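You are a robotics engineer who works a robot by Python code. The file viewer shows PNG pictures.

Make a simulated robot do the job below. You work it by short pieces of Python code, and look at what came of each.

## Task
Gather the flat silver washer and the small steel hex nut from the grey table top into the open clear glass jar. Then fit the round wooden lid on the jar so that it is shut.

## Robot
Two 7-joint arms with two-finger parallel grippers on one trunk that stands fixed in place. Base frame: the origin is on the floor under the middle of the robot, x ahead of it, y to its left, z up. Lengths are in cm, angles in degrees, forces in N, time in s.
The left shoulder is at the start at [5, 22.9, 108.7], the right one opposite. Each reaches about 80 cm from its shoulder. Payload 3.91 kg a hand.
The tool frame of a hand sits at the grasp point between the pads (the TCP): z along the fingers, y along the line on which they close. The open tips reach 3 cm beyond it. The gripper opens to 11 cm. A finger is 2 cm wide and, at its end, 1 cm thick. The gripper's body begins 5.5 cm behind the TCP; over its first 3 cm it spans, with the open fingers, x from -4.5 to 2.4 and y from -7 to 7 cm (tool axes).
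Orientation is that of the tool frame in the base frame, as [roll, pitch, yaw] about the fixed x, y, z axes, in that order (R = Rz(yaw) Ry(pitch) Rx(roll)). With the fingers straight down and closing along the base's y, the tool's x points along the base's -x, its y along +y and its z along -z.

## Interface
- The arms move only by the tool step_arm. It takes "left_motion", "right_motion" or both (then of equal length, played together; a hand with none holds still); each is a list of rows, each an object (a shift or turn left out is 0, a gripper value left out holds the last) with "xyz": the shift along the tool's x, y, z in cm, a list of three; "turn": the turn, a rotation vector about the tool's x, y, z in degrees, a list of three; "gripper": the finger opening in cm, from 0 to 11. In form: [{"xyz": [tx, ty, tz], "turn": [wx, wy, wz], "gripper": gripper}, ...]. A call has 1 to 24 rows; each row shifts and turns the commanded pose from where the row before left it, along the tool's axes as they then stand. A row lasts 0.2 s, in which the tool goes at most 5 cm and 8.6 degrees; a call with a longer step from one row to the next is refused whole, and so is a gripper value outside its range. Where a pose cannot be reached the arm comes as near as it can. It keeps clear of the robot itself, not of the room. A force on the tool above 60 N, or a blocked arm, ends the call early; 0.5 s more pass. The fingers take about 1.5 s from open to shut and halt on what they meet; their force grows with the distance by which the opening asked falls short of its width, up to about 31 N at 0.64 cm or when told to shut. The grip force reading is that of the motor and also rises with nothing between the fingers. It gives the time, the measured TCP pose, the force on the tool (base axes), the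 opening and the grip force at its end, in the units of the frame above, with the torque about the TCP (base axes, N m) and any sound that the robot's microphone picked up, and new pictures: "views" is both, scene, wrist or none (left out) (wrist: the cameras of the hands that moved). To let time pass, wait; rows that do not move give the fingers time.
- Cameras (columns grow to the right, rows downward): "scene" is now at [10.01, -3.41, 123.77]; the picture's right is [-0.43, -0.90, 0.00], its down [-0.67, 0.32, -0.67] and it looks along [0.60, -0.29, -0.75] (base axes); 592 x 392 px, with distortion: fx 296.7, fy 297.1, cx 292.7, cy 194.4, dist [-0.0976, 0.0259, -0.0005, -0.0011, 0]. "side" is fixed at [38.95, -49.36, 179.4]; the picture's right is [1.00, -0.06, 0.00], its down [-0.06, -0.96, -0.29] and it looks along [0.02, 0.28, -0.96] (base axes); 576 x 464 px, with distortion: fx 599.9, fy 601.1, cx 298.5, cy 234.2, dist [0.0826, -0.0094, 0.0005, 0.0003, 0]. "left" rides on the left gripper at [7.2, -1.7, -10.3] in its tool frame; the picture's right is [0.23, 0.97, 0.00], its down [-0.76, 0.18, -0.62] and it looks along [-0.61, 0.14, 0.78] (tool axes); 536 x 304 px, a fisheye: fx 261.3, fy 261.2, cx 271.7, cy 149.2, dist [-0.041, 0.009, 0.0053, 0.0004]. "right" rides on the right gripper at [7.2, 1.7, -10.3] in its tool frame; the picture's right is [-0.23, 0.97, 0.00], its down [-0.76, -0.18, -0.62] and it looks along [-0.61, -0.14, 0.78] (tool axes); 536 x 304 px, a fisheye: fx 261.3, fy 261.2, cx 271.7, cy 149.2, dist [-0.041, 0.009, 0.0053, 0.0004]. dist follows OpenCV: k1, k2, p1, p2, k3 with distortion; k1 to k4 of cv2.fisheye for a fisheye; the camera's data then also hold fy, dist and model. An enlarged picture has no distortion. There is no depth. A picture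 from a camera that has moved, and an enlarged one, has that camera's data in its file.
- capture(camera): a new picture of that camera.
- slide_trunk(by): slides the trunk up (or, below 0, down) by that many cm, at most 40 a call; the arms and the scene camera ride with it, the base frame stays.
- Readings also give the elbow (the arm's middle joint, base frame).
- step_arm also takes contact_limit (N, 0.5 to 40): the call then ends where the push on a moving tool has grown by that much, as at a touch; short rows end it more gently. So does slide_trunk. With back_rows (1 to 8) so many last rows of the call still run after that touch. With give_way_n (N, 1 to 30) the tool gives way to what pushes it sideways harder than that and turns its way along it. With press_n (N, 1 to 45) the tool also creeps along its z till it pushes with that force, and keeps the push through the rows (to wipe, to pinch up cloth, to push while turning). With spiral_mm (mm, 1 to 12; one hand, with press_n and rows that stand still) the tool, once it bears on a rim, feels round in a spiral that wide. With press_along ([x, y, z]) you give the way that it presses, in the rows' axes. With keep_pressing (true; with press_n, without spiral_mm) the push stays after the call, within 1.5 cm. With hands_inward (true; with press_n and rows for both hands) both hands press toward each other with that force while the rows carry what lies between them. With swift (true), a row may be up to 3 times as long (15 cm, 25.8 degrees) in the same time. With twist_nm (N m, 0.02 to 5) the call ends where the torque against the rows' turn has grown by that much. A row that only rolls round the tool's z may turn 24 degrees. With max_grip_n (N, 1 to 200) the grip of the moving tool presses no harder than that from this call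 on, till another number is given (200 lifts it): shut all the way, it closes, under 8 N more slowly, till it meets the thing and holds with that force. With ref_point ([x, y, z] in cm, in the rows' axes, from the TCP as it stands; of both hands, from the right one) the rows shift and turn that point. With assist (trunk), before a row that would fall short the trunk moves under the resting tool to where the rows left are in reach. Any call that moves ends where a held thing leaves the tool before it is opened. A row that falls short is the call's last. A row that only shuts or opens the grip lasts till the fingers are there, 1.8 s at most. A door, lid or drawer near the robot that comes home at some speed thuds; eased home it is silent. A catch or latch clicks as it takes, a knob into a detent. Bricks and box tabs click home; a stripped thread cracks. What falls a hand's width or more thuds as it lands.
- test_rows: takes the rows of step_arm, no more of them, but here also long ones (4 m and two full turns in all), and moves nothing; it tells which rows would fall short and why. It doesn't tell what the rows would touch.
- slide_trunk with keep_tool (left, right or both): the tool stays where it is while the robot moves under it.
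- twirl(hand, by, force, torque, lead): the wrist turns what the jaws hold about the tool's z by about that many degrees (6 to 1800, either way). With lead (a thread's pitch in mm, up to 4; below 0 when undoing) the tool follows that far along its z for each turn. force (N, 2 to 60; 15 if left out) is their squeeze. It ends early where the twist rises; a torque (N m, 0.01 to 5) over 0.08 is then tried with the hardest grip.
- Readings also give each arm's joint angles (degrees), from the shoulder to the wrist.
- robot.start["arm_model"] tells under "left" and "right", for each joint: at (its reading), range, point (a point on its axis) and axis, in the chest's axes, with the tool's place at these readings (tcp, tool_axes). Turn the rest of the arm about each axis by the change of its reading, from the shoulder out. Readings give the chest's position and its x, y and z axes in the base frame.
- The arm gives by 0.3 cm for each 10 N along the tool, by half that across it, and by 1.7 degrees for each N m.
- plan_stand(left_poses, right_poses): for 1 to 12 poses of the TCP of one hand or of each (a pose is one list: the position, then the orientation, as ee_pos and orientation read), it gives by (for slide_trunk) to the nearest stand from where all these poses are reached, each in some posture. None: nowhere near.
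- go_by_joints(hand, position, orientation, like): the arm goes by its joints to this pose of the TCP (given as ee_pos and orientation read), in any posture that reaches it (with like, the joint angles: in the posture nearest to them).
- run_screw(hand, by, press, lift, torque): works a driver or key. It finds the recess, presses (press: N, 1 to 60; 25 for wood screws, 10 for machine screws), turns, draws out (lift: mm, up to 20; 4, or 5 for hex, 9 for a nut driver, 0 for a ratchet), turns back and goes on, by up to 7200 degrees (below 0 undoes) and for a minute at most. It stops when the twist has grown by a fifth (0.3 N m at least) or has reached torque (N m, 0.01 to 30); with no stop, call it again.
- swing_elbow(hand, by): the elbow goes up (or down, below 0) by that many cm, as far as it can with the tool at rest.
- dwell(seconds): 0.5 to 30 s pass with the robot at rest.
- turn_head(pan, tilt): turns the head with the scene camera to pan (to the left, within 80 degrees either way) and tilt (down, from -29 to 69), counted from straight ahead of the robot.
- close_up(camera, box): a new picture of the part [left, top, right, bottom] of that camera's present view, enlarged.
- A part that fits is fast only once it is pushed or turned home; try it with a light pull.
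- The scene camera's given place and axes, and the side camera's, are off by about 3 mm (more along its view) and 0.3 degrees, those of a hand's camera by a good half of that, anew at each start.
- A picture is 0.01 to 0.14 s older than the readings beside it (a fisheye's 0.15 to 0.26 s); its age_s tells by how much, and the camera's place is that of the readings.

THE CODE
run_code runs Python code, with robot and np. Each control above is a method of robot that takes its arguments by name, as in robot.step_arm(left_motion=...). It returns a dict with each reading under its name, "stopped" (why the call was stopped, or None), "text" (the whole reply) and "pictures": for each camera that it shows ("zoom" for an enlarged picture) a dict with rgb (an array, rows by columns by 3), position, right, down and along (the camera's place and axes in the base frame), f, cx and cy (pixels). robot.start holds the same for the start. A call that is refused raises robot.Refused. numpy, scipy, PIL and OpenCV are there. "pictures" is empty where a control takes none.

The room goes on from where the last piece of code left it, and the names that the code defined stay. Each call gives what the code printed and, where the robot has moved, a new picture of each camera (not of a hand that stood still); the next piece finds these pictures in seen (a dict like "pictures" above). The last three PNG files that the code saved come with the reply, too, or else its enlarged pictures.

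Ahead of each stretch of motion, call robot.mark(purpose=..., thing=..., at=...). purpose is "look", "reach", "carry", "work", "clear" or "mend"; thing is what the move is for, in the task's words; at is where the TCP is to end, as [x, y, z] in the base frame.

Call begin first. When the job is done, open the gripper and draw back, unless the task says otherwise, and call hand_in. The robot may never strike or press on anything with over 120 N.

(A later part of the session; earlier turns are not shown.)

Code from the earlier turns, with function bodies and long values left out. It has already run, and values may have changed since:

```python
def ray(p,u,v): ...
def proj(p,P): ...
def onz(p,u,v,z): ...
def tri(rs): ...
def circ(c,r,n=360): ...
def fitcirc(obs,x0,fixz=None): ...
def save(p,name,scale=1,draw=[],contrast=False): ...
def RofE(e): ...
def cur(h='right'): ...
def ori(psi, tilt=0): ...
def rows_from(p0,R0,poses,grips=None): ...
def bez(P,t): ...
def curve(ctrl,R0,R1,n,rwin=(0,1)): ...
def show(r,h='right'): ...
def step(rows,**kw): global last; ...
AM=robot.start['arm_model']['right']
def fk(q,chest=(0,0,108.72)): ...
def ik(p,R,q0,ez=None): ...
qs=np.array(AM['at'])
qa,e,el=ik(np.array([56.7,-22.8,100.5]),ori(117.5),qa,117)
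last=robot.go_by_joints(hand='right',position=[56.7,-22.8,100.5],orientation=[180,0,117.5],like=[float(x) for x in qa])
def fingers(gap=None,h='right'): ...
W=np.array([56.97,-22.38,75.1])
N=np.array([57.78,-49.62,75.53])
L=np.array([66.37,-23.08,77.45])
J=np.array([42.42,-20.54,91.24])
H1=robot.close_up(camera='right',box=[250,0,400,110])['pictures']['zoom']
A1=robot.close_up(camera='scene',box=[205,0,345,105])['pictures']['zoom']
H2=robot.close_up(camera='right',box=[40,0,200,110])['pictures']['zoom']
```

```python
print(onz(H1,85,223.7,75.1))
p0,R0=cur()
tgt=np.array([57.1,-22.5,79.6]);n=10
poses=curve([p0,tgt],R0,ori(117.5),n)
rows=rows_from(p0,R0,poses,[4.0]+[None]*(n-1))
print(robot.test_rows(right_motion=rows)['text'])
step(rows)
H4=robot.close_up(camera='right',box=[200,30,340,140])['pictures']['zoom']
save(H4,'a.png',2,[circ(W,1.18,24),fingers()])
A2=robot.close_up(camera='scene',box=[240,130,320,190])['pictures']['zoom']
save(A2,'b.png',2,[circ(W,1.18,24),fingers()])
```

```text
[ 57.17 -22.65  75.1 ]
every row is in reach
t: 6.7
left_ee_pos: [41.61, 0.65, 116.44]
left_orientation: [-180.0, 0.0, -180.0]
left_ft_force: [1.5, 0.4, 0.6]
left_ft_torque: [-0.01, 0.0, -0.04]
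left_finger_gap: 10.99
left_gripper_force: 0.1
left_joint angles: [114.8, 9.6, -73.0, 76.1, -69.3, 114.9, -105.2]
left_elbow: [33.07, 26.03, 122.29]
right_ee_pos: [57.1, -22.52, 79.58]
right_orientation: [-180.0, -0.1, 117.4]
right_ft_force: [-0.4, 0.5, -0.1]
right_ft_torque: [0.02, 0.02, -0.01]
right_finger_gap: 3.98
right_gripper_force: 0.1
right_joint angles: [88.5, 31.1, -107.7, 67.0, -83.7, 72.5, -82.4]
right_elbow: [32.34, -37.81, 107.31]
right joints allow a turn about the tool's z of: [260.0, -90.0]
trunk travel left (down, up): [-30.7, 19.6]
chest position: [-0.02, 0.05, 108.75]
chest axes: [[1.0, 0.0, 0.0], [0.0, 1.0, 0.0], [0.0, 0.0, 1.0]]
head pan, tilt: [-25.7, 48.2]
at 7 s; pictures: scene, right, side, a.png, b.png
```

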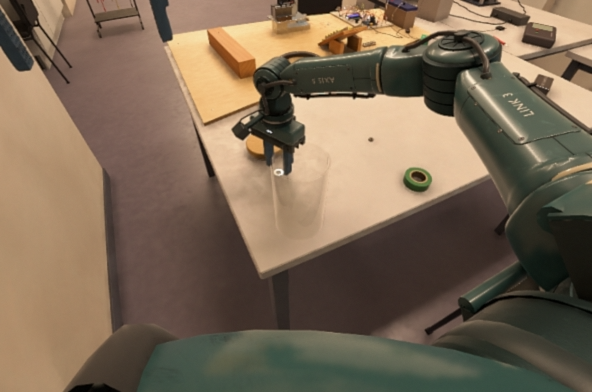

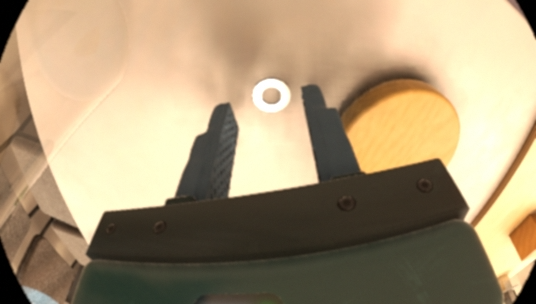

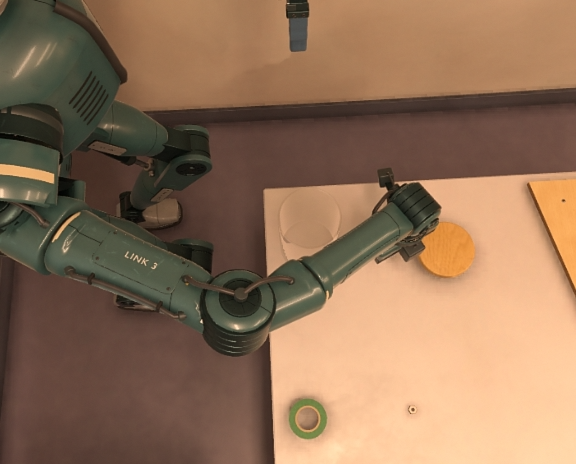

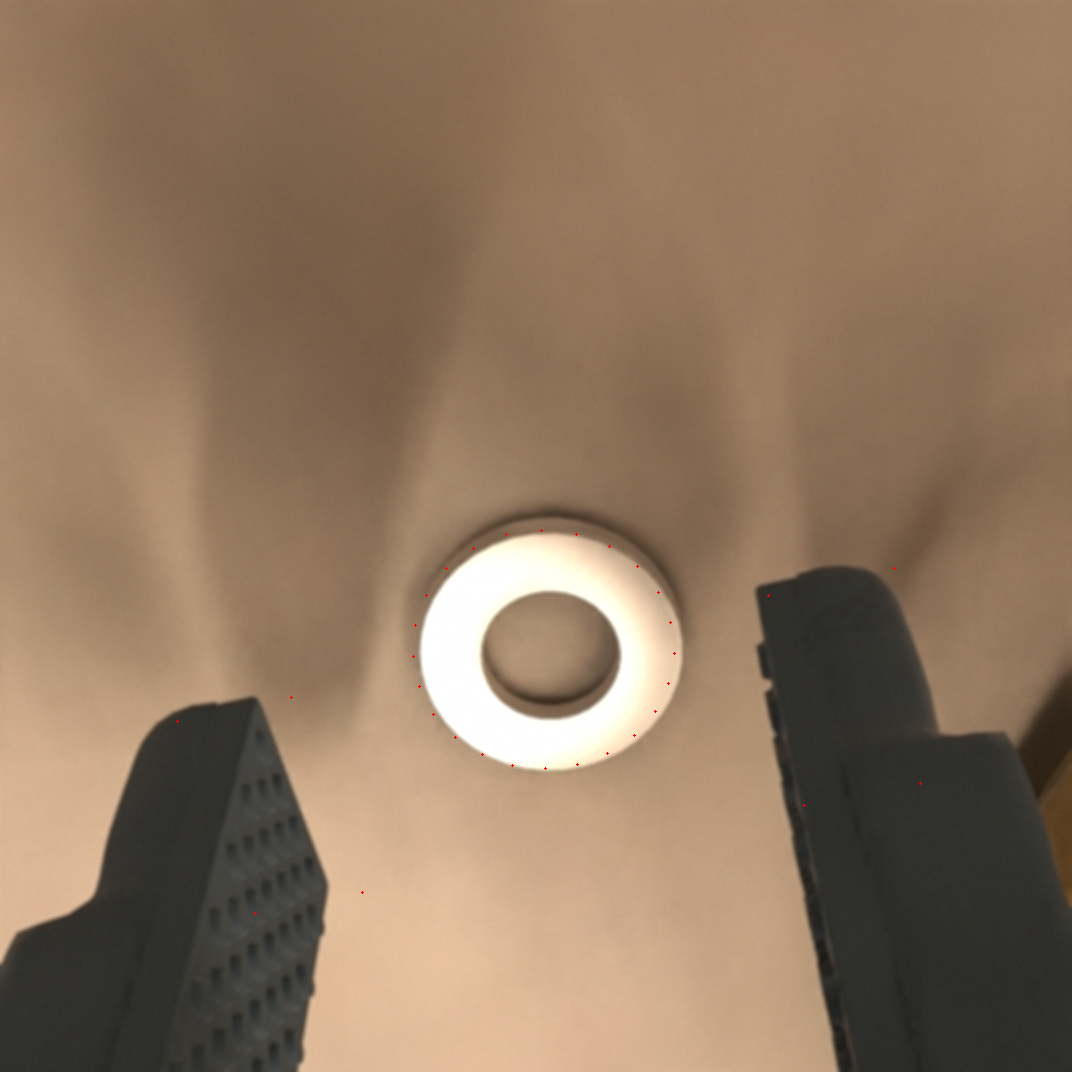

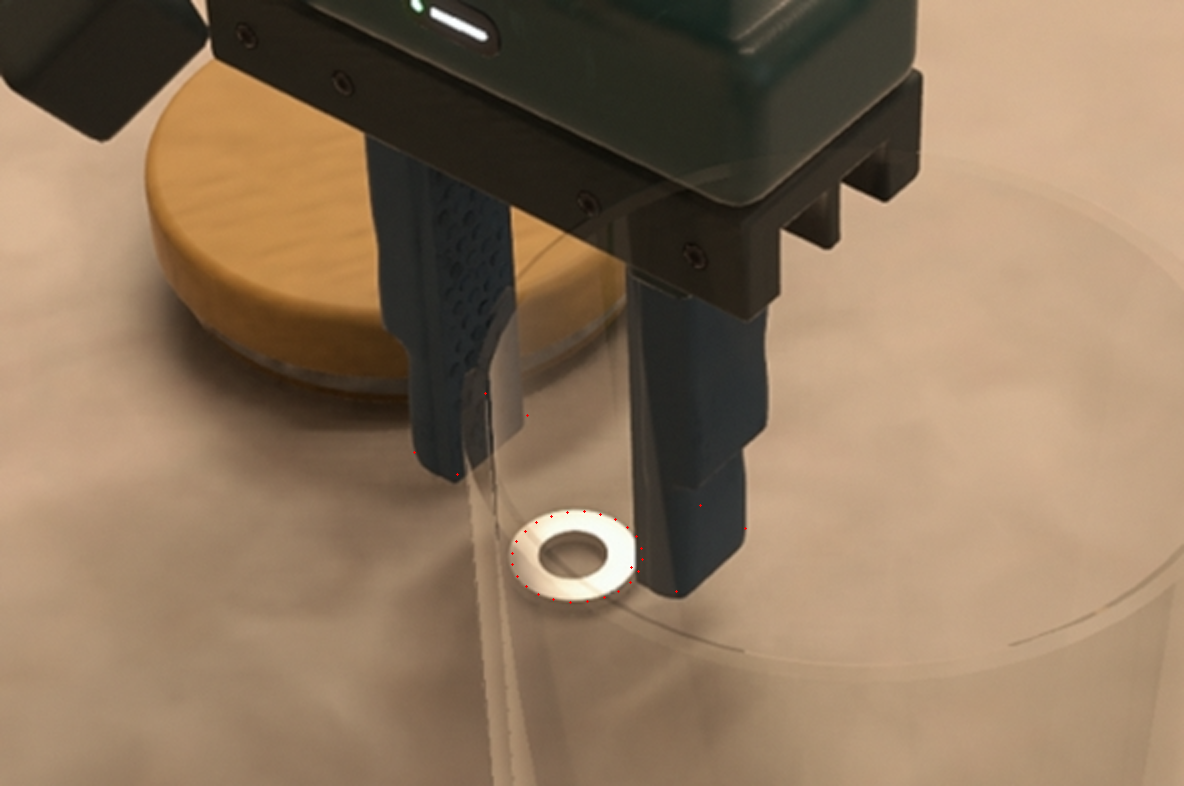

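```python
p0,R0=cur()
zs=[79.1,78.65,78.35,78.2,78.1,78.0,77.9,77.8,77.7,77.6,77.5]
poses=[(np.array([57.15,-22.35,z]),ori(117.5)) for z in zs]
step(rows_from(p0,R0,poses),contact_limit=3)
H4=robot.close_up(camera='right',box=[200,50,340,160])['pictures']['zoom']
save(H4,'a.png',2,[circ(W,1.18,24),fingers()])
```

```text
t: 8.9
left_ee_pos: [41.61, 0.66, 116.44]
left_orientation: [-180.0, 0.0, -180.0]
left_ft_force: [0.4, -0.5, 0.3]
left_ft_torque: [0.02, -0.01, -0.03]
left_finger_gap: 10.99
left_gripper_force: 0.1
left_joint angles: [114.8, 9.6, -73.0, 76.0, -69.3, 114.9, -105.2]
left_elbow: [33.07, 26.03, 122.29]
right_ee_pos: [57.18, -22.21, 77.98]
right_orientation: [180.0, -0.1, 117.5]
right_ft_force: [-0.7, 0.8, 0.4]
right_ft_torque: [-0.03, 0.01, -0.01]
right_finger_gap: 3.97
right_gripper_force: 0.0
right_joint angles: [86.7, 30.1, -107.8, 65.3, -84.2, 71.2, -82.7]
right_elbow: [32.64, -36.88, 106.42]
right joints allow a turn about the tool's z of: [260.0, -90.0]
trunk travel left (down, up): [-30.7, 19.6]
chest position: [-0.02, 0.05, 108.75]
chest axes: [[1.0, 0.0, 0.0], [0.0, 1.0, 0.0], [0.0, 0.0, 1.0]]
head pan, tilt: [-25.7, 48.2]
stopped in row 9 (right hand): the force on the tool changed by as much as was asked; the commanded pose now lies on the row's line, as far along as the tool got
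at 9 s; pictures: scene, right, side, a.png
```

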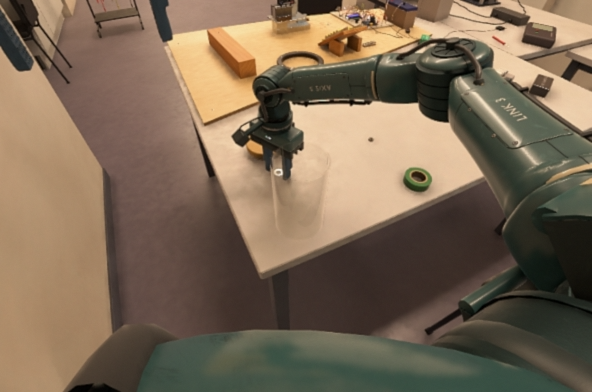

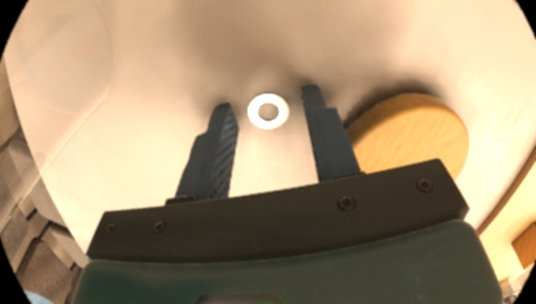

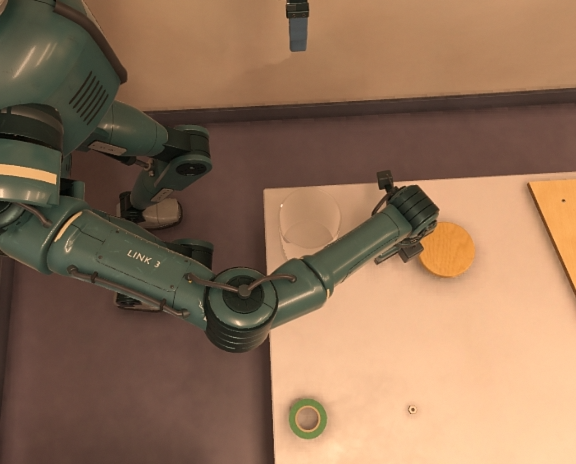

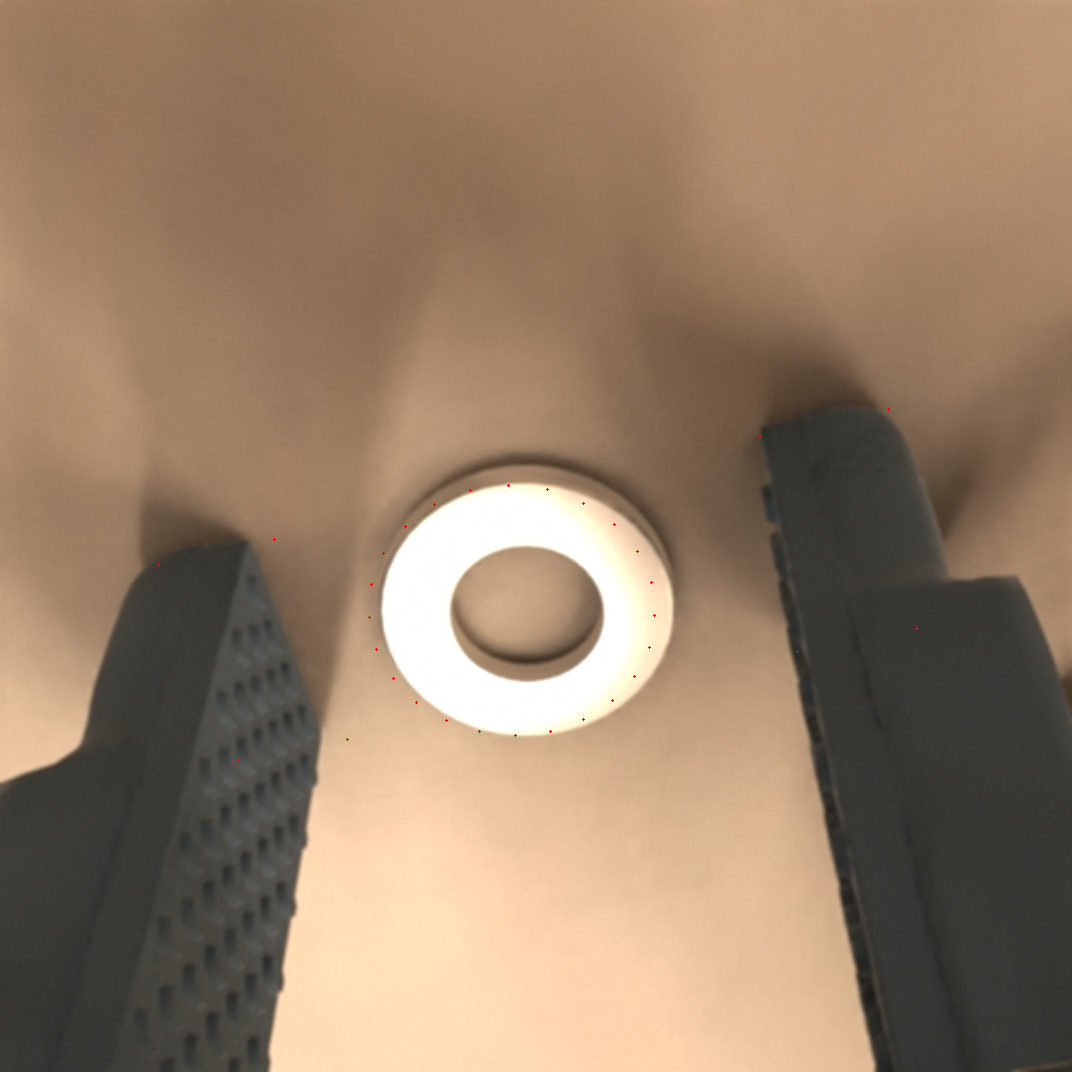

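```python
def step(rows,**kw):
    global last
    last=robot.step_arm(right_motion=rows,**kw)
    print('\n'.join(l for l in last['text'].split('\n') if not l.startswith(('left_','trunk','chest','head')))); return last
step([{'gripper':1.6}],max_grip_n=15)
H4=robot.close_up(camera='right',box=[200,50,340,160])['pictures']['zoom']
```

```text
t: 10.2
right_ee_pos: [57.25, -22.3, 78.01]
right_orientation: [-180.0, -0.1, 117.8]
right_ft_force: [0.2, 0.0, -0.3]
right_mean force: [0.17, 0.17, -0.09]
right_ft_torque: [0.0, 0.01, -0.03]
right_finger_gap: 2.29
right_gripper_force: 14.6
right_joint angles: [86.7, 30.2, -107.8, 65.2, -84.2, 71.2, -83.3]
right_elbow: [32.64, -36.88, 106.42]
right joints allow a turn about the tool's z of: [260.0, -90.0]
at 10 s; pictures: scene, right, side, 036_zoom.png
```

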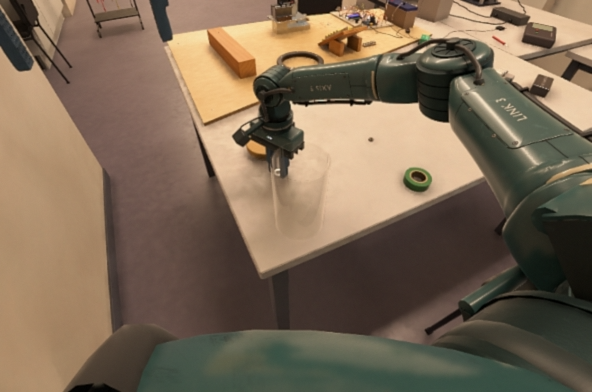

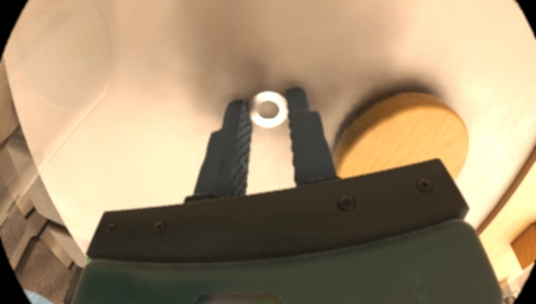

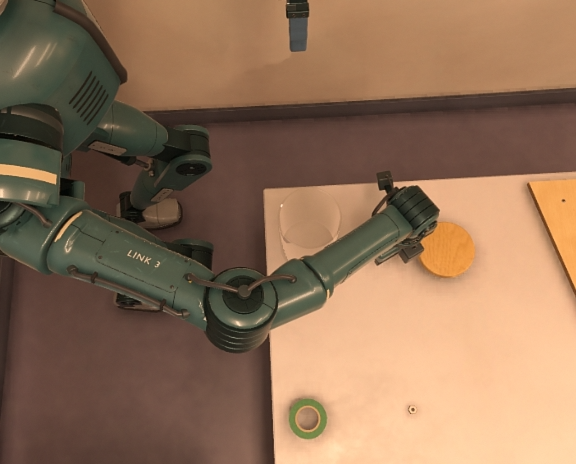

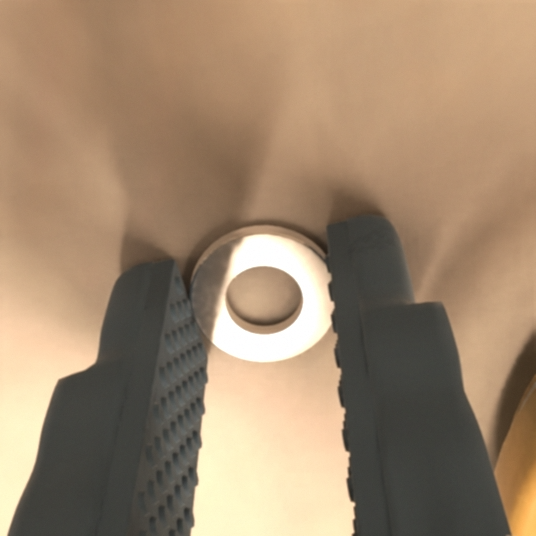

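```python
robot.mark(purpose='carry',thing='flat silver washer',at=[42.45,-20.55,87.0])
p0,R0=cur()
poses=curve([p0,[57.4,-22.3,98],[55,-22,102],[42.45,-20.55,102],[42.45,-20.55,96]],R0,ori(117.5),16)
for p,_ in poses: print(p,round(np.hypot(*(p-J)[:2]),1))
assert all(p[2]>95.5 or np.hypot(*(p-J)[:2])>11 for p,_ in poses)
rows=rows_from(p0,R0,poses)
t=robot.test_rows(right_motion=rows);print(t['text']);assert 'every row is in reach' in t['text']
step(rows)
H5=robot.close_up(camera='right',box=[150,0,390,200])['pictures']['zoom']
save(H5,'a.png',2,[circ(J,4.96,90),fingers()])
A3=robot.close_up(camera='scene',box=[255,115,345,190])['pictures']['zoom']
save(A3,'b.png',2,[circ(J,4.96,90),fingers()])
```

```text
[ 57.25 -22.3   78.34] 14.9
[ 57.26 -22.3   79.32] 14.9
[ 57.25 -22.3   80.91] 14.9
[ 57.21 -22.29  83.05] 14.9
[ 57.1  -22.27  85.66] 14.8
[ 56.84 -22.24  88.63] 14.5
[ 56.31 -22.17  91.81] 14.0
[ 55.28 -22.05  95.01] 13.0
[ 53.47 -21.84  97.81] 11.1
[ 50.83 -21.53  99.6 ] 8.5
[ 47.94 -21.19 100.13] 5.6
[ 45.4  -20.89  99.67] 3.0
[ 43.59 -20.68  98.58] 1.2
[ 42.69 -20.58  97.28] 0.3
[ 42.46 -20.55  96.33] 0.0
[ 42.45 -20.55  96.  ] 0.0
every row is in reach
t: 13.7
right_ee_pos: [42.43, -20.34, 95.91]
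right_orientation: [179.7, -0.1, 117.4]
right_ft_force: [0.0, -0.1, -0.1]
right_ft_torque: [-0.01, -0.02, 0.0]
right_finger_gap: 2.27
right_gripper_force: 13.8
right_joint angles: [109.8, 49.7, -102.8, 110.9, -77.4, 87.7, -57.9]
right_elbow: [25.18, -45.54, 115.67]
right joints allow a turn about the tool's z of: [230.0, -110.0]
at 14 s; pictures: scene, right, side, a.png, b.png
```

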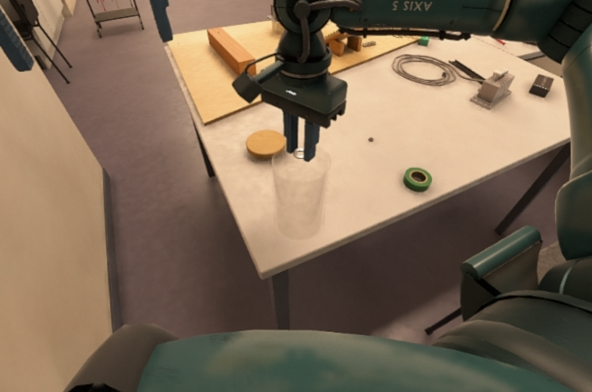

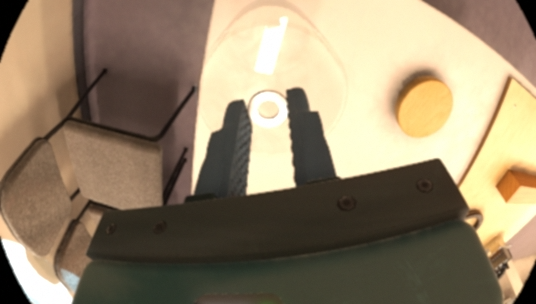

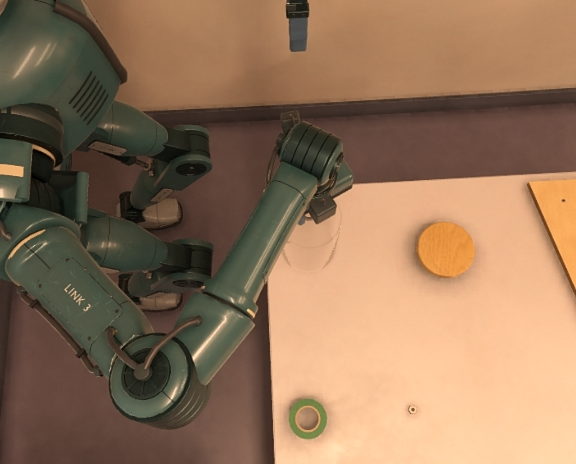

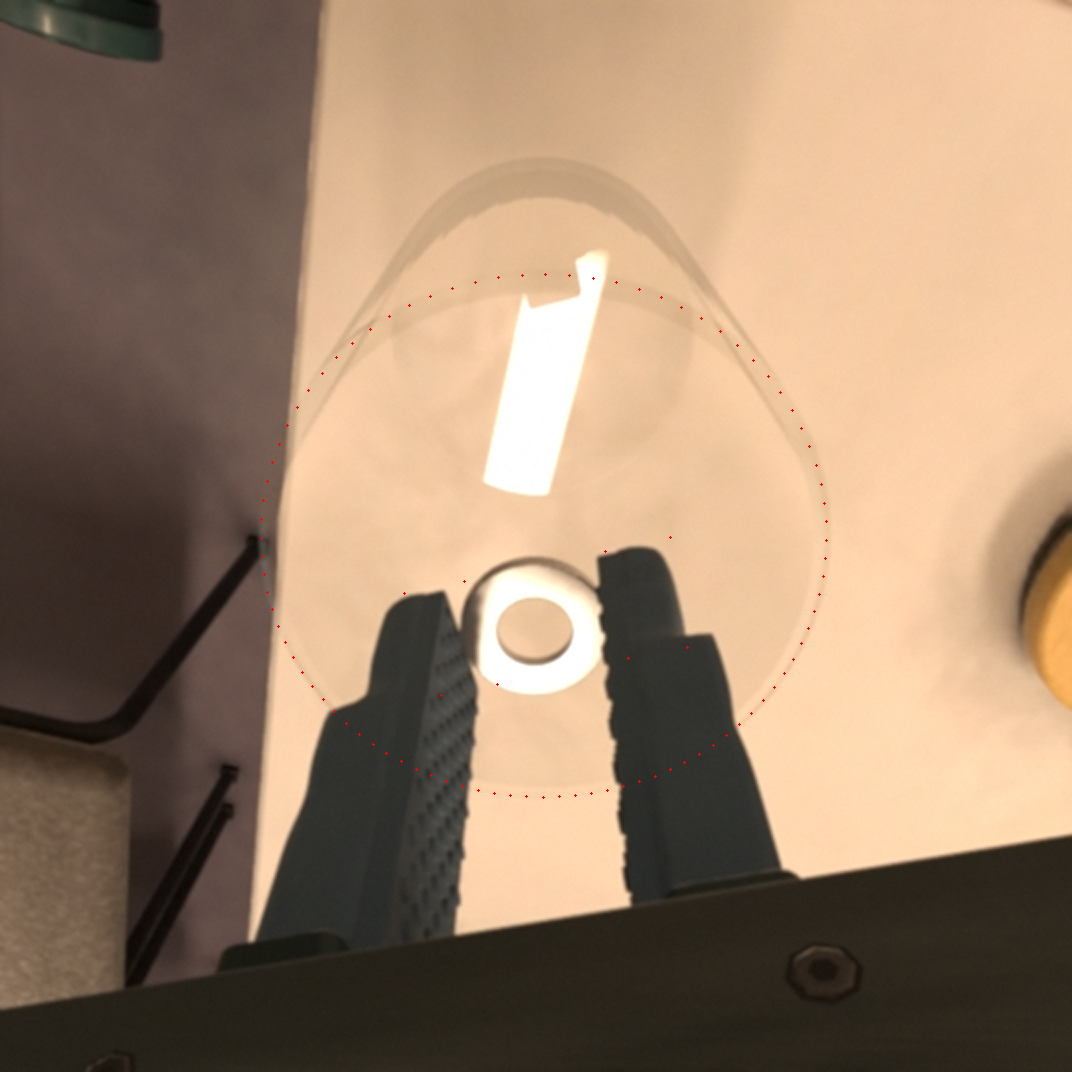

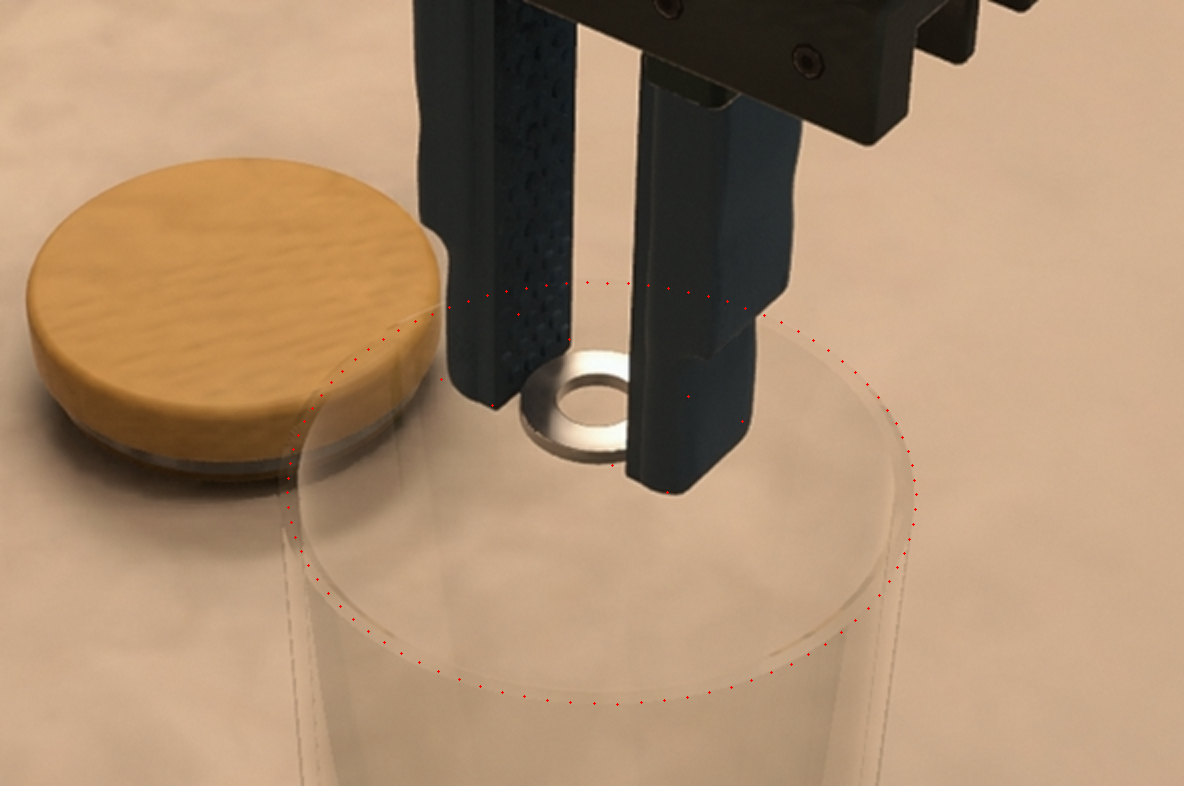

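```python
HL=robot.close_up(camera='right',box=[385,65,465,145])['pictures']['zoom']
H5pose=cur()
p0,R0=cur()
poses=curve([p0,[42.45,-20.52,86.7]],R0,ori(117.5),8)
step(rows_from(p0,R0,poses))
if last['stopped'] is None and abs(last['right_ft_force'][2])<3:
    robot.mark(purpose='clear',thing='flat silver washer',at=[42.45,-20.52,97.0])
    step([{'gripper':3.4}])
A4=robot.close_up(camera='scene',box=[240,130,370,245])['pictures']['zoom']
H6=robot.close_up(camera='right',box=[190,0,350,130])['pictures']['zoom']
```

```text
t: 15.6
right_ee_pos: [42.45, -20.74, 86.64]
right_orientation: [-179.7, 0.3, 117.4]
right_ft_force: [-0.3, 0.8, 0.5]
right_ft_torque: [-0.02, 0.04, 0.04]
right_finger_gap: 2.27
right_gripper_force: 14.2
right_joint angles: [99.4, 49.6, -107.4, 111.4, -88.1, 78.7, -56.6]
right_elbow: [26.44, -45.19, 111.76]
right joints allow a turn about the tool's z of: [230.0, -110.0]
t: 16.2
right_ee_pos: [42.44, -20.75, 86.64]
right_orientation: [-179.7, 0.3, 117.4]
right_ft_force: [-0.2, 0.6, 0.2]
right_mean force: [-0.12, 0.1, 0.1]
right_ft_torque: [-0.02, 0.04, 0.0]
right_finger_gap: 3.36
right_gripper_force: 0.0
right_joint angles: [99.4, 49.6, -107.4, 111.5, -88.1, 78.7, -56.7]
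right_elbow: [26.44, -45.19, 111.76]
right joints allow a turn about the tool's z of: [230.0, -110.0]
at 16 s; pictures: scene, right, side, 043_zoom.png, 046_zoom.png, 047_zoom.png
```

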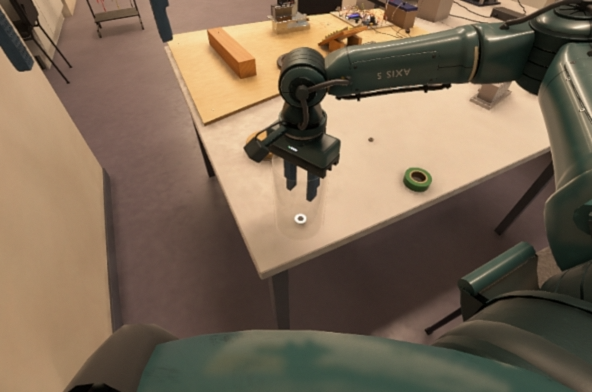

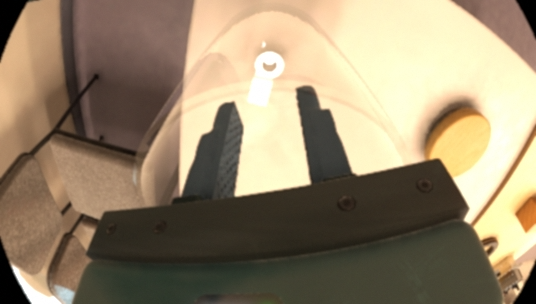

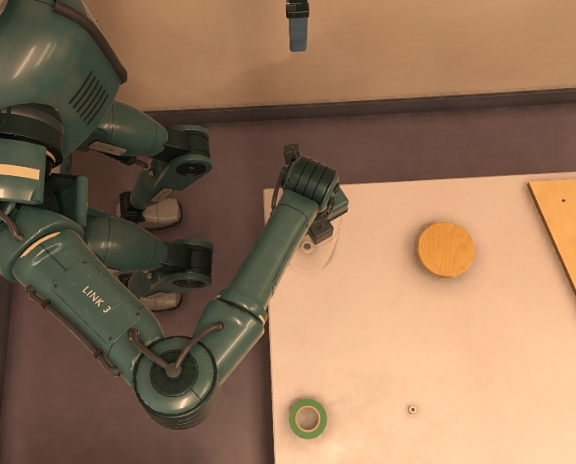

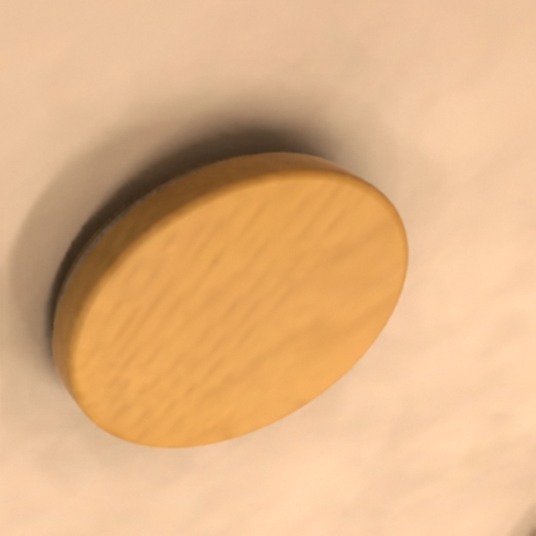

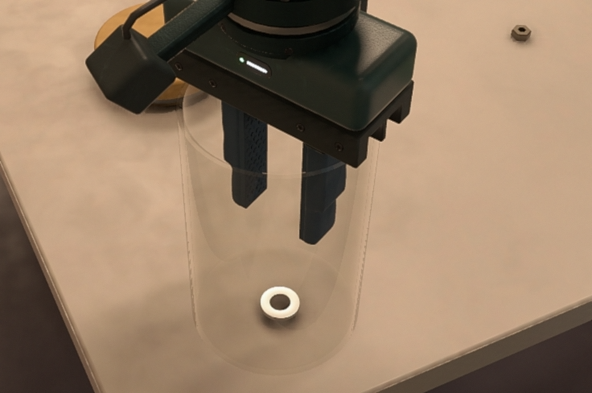

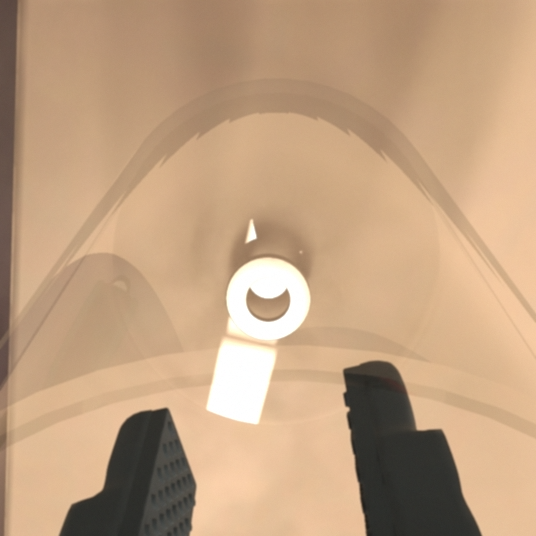

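```python
HL2=robot.close_up(camera='right',box=[415,90,505,185])['pictures']['zoom']
p0,R0=cur()
poses=curve([p0,[42.45,-20.6,97],[42.4,-20.3,101],[43,-21.5,104],[57,-48,98],[57.9,-49.6,88],[57.9,-49.6,80.2]],R0,ori(117.5),20)
for p,_ in poses: print(p,round(np.hypot(*(p-J)[:2]),1))
assert all(p[2]>95.5 or np.hypot(*(p-J)[:2])>11 or np.hypot(*(p-J)[:2])<0.9 for p,_ in poses)
rows=rows_from(p0,R0,poses)
t=robot.test_rows(right_motion=rows+[{'xyz':[0,0,2.3]}]);print(t['text']);assert 'every row is in reach' in t['text']
robot.mark(purpose='reach',thing='small steel hex nut',at=[57.9,-49.6,78.1])
step(rows)
H7=robot.close_up(camera='right',box=[200,40,340,150])['pictures']['zoom']
save(H7,'a.png',2,[circ(N,.7,24),fingers()])
A5=robot.close_up(camera='scene',box=[340,105,410,160])['pictures']['zoom']
save(A5,'b.png',2,[circ(N,.7,24),fingers()])
save(HL2,'c.png',2)
```

```text
[ 42.44 -20.75  86.96] 0.2
[ 42.44 -20.73  87.93] 0.2
[ 42.44 -20.71  89.51] 0.2
[ 42.46 -20.69  91.67] 0.2
[ 42.56 -20.83  94.35] 0.3
[ 43.07 -21.71  97.29] 1.3
[ 44.44 -24.27  99.15] 4.2
[ 46.23 -27.61  99.46] 8.0
[ 48.09 -31.13  98.93] 12.0
[ 49.95 -34.64  97.87] 16.0
[ 51.75 -38.04  96.39] 19.8
[ 53.43 -41.2   94.57] 23.4
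[ 54.91 -44.    92.44] 26.6
[ 56.14 -46.3   90.08] 29.2
[ 57.03 -47.97  87.58] 31.1
[ 57.56 -48.98  85.15] 32.2
[ 57.81 -49.43  83.06] 32.7
[ 57.89 -49.57  81.49] 32.9
[ 57.9  -49.6   80.52] 32.9
[ 57.9 -49.6  80.2] 32.9
every row is in reach
t: 20.7
right_ee_pos: [57.87, -49.53, 80.13]
right_orientation: [179.7, -0.1, 117.5]
right_ft_force: [0.7, 0.0, 1.1]
right_ft_torque: [0.0, 0.01, 0.0]
right_finger_gap: 3.36
right_gripper_force: 0.0
right_joint angles: [83.3, 41.3, -102.0, 30.9, -78.2, 77.1, -128.6]
right_elbow: [29.39, -41.84, 105.68]
right joints allow a turn about the tool's z of: [300.0, -40.0]
at 21 s; pictures: scene, right, side, a.png, b.png, c.png
```

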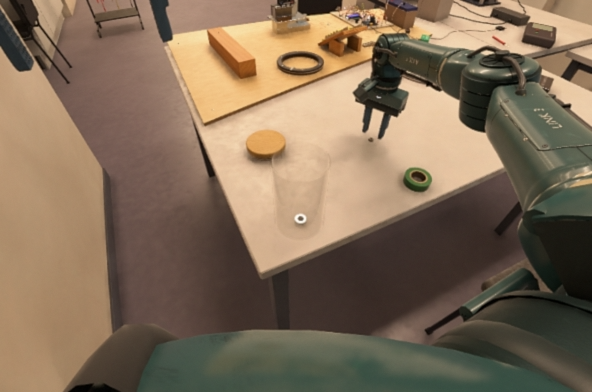

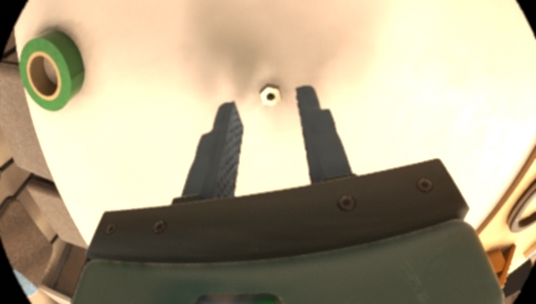

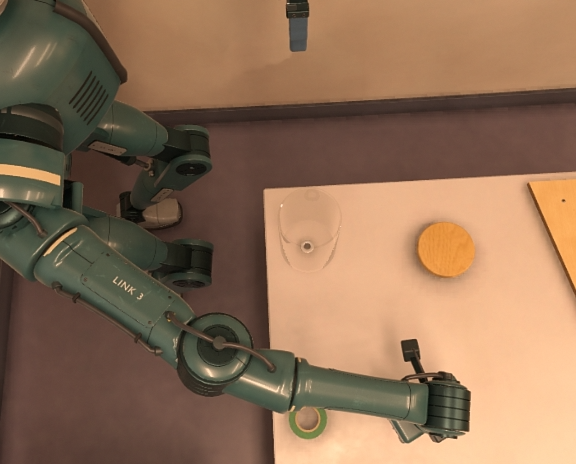

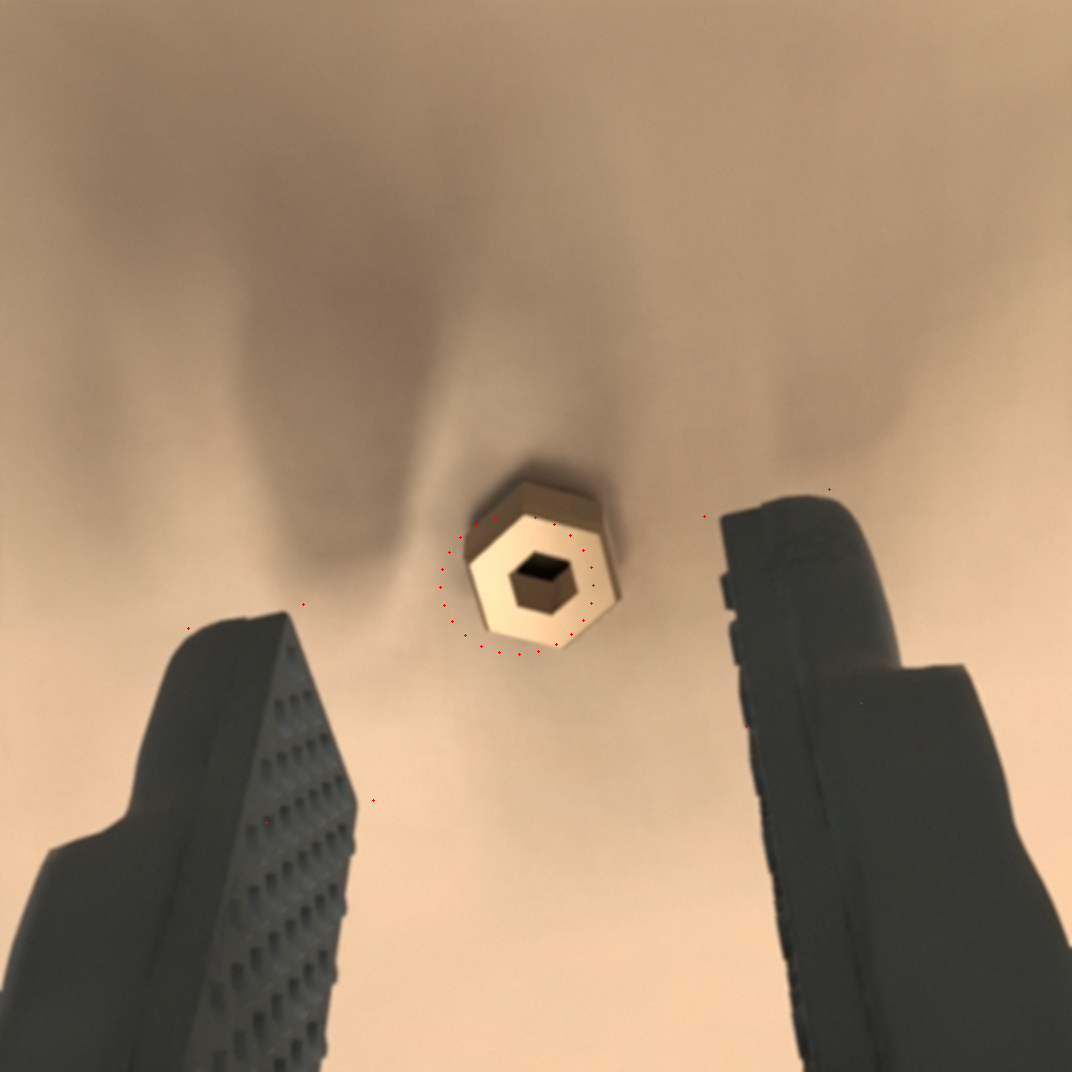

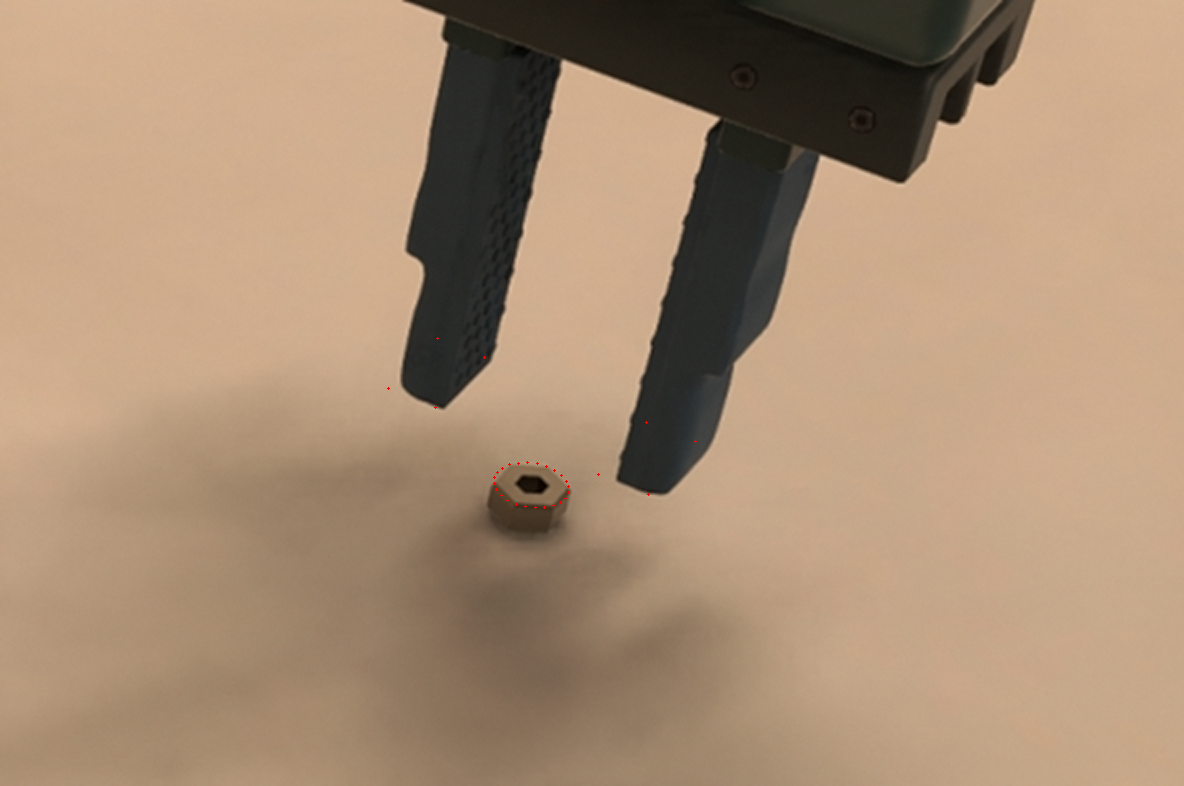

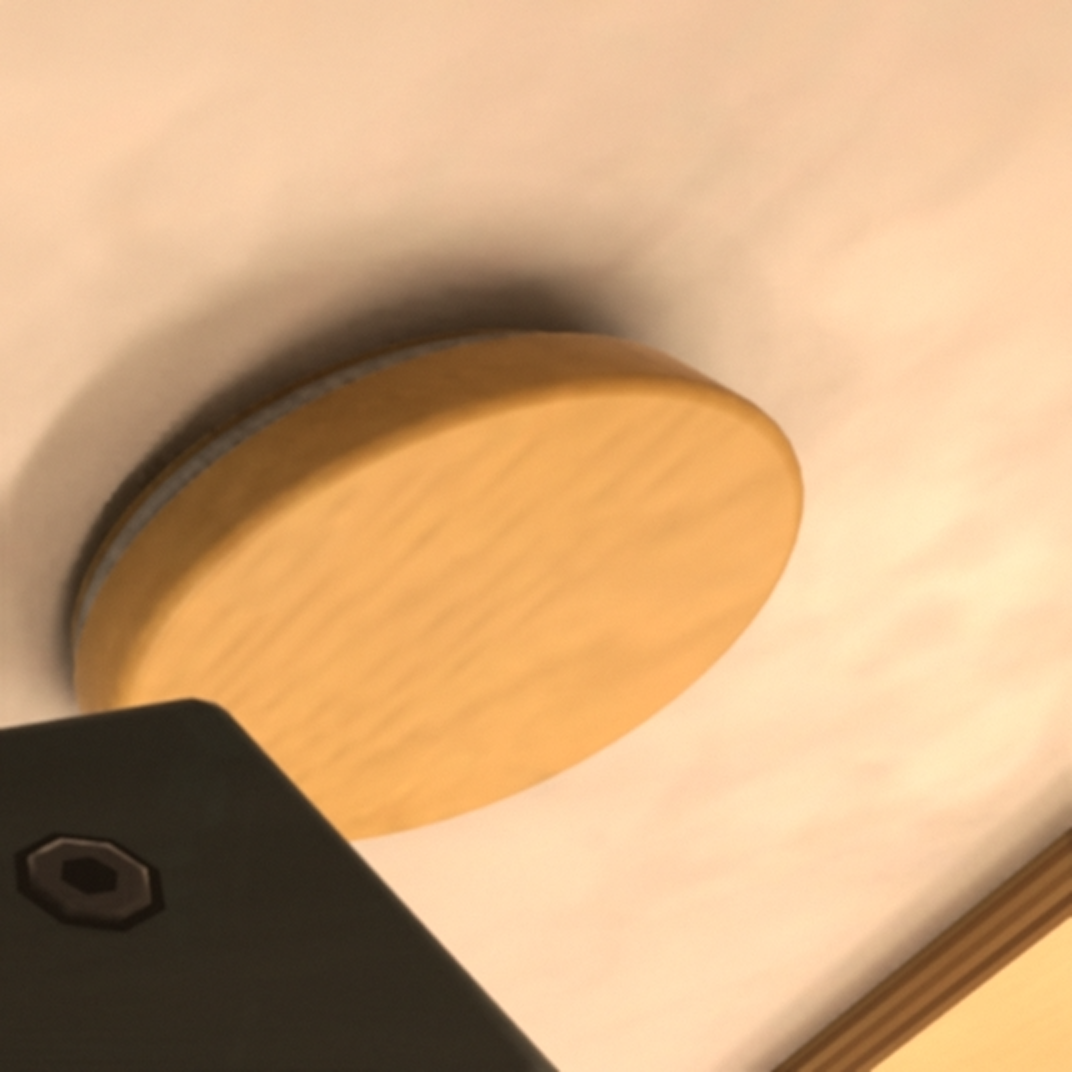

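```python
Nn=onz(H7,272,291,75.6);print(Nn)
p0,R0=cur()
poses=curve([p0,[Nn[0],Nn[1],78.1]],R0,R0,4)
step(rows_from(p0,R0,poses,[2.6,None,None,None]))
if last['stopped'] is None and abs(last['right_ft_force'][2])<4 and last['right_ee_pos'][2]<78.3:
    step([{'gripper':0}],max_grip_n=15)
H8=robot.close_up(camera='right',box=[200,50,340,160])['pictures']['zoom']
```

```text
[ 58.01 -49.49  75.6 ]
t: 21.8
right_ee_pos: [58.09, -49.47, 78.07]
right_orientation: [179.7, 0.0, 117.5]
right_ft_force: [0.7, -0.3, -0.4]
right_ft_torque: [0.03, 0.01, -0.01]
right_finger_gap: 2.6
right_gripper_force: 0.1
right_joint angles: [80.5, 38.7, -101.3, 26.2, -77.5, 75.5, -130.8]
right_elbow: [30.19, -40.75, 104.09]
right joints allow a turn about the tool's z of: [300.0, -40.0]
t: 23.0
right_ee_pos: [58.07, -49.38, 78.27]
right_orientation: [179.7, 0.0, 117.5]
right_ft_force: [-0.2, -0.2, 0.0]
right_mean force: [0.05, 0.23, -0.18]
right_ft_torque: [0.01, 0.01, -0.02]
right_finger_gap: 1.38
right_gripper_force: 15.0
right_joint angles: [80.6, 38.9, -101.3, 26.5, -77.6, 75.6, -130.7]
right_elbow: [29.88, -40.74, 104.01]
right joints allow a turn about the tool's z of: [300.0, -40.0]
at 23 s; pictures: scene, right, side, 057_zoom.png
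```

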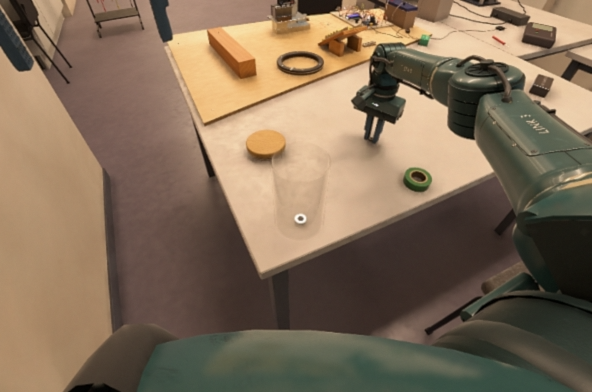

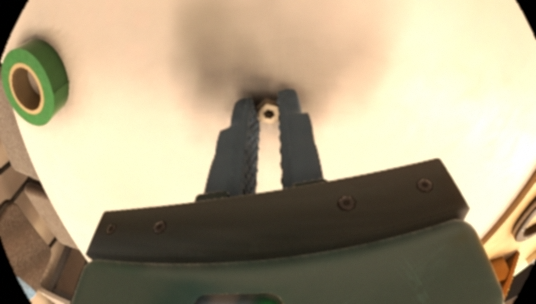

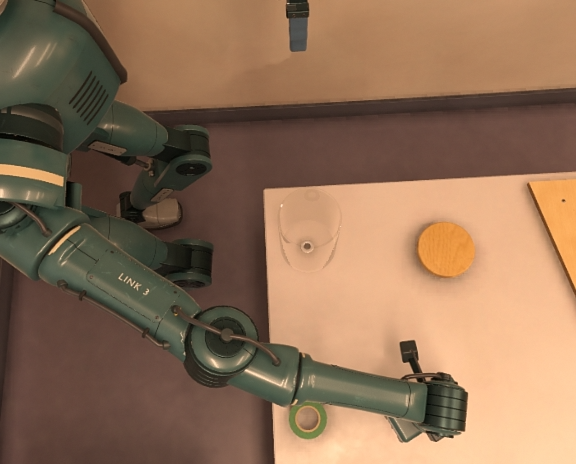

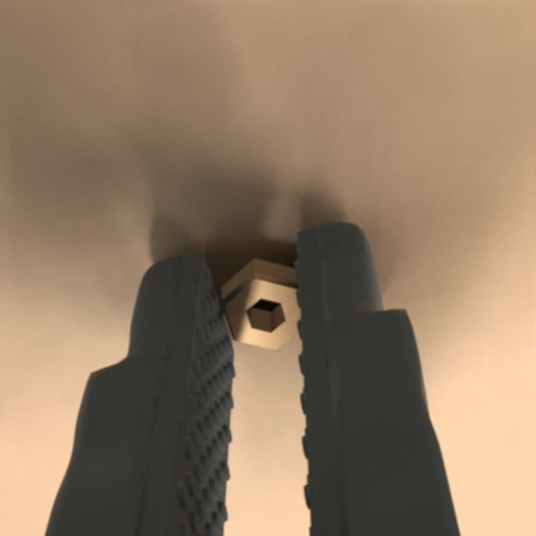

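```python
print(onz(seen['side'],307,246,75.7))
p0,R0=cur()
e=[42.8,-21.3]
poses=curve([p0,[57.9,-49.4,88],[57,-48,98],[43.3,-22.2,104],[42.75,-21.0,101],e+[97],e+[86.8]],R0,ori(117.5),21)
for p,_ in poses: print(p,round(np.hypot(*(p-J)[:2]),1))
assert all(p[2]>95.5 or np.hypot(*(p-J)[:2])>17 or np.hypot(*(p-J)[:2])<1.3 for p,_ in poses)
rows=rows_from(p0,R0,poses)
t=robot.test_rows(right_motion=rows);print(t['text']);assert 'every row is in reach' in t['text']
robot.mark(purpose='carry',thing='small steel hex nut',at=e+[86.8])
step(rows)
if last['stopped'] is None and np.linalg.norm(last['right_ft_force'])<3 and last['right_finger_gap']>1.1:
    robot.mark(purpose='clear',thing='small steel hex nut',at=e+[97.0])
    step([{'gripper':2.5}])
A4=robot.close_up(camera='scene',box=[240,130,370,245])['pictures']['zoom']
H9=robot.close_up(camera='right',box=[190,0,350,130])['pictures']['zoom']
```

```text
[ 42.14 -20.83  75.7 ]
[ 58.06 -49.38  78.57] 32.8
[ 58.04 -49.37  79.46] 32.8
[ 57.98 -49.3   80.91] 32.7
[ 57.82 -49.07  82.89] 32.4
[ 57.46 -48.47  85.27] 31.7
[ 56.81 -47.32  87.88] 30.4
[ 55.83 -45.54  90.47] 28.4
[ 54.55 -43.2   92.87] 25.7
[ 53.05 -40.41  94.99] 22.5
[ 51.38 -37.3   96.76] 19.0
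[ 49.62 -34.01  98.16] 15.3
[ 47.81 -30.63  99.11] 11.4
[ 46.03 -27.28  99.48] 7.6
[ 44.37 -24.17  98.9 ] 4.1
[ 43.24 -22.06  96.74] 1.7
[ 42.88 -21.42  93.93] 1.0
[ 42.81 -21.3   91.44] 0.9
[ 42.8  -21.3   89.44] 0.8
[ 42.8  -21.3   87.99] 0.8
[ 42.8 -21.3  87.1] 0.8
[ 42.8 -21.3  86.8] 0.8
every row is in reach
t: 25.0
right_ee_pos: [55.44, -45.38, 91.1]
right_orientation: [-180.0, 0.1, 117.5]
right_ft_force: [0.0, 0.1, -0.7]
right_ft_torque: [-0.01, 0.0, -0.04]
right_finger_gap: 0.0
right_gripper_force: 11.9
right_joint angles: [99.5, 51.9, -105.2, 58.4, -81.1, 86.5, -112.1]
right_elbow: [25.57, -46.09, 111.62]
right joints allow a turn about the tool's z of: [280.0, -60.0]
stopped in row 8 (right hand): the held thing left the tool; the commanded pose is now the measured one
at 25 s; pictures: scene, right, side, 061_zoom.png, 062_zoom.png
```

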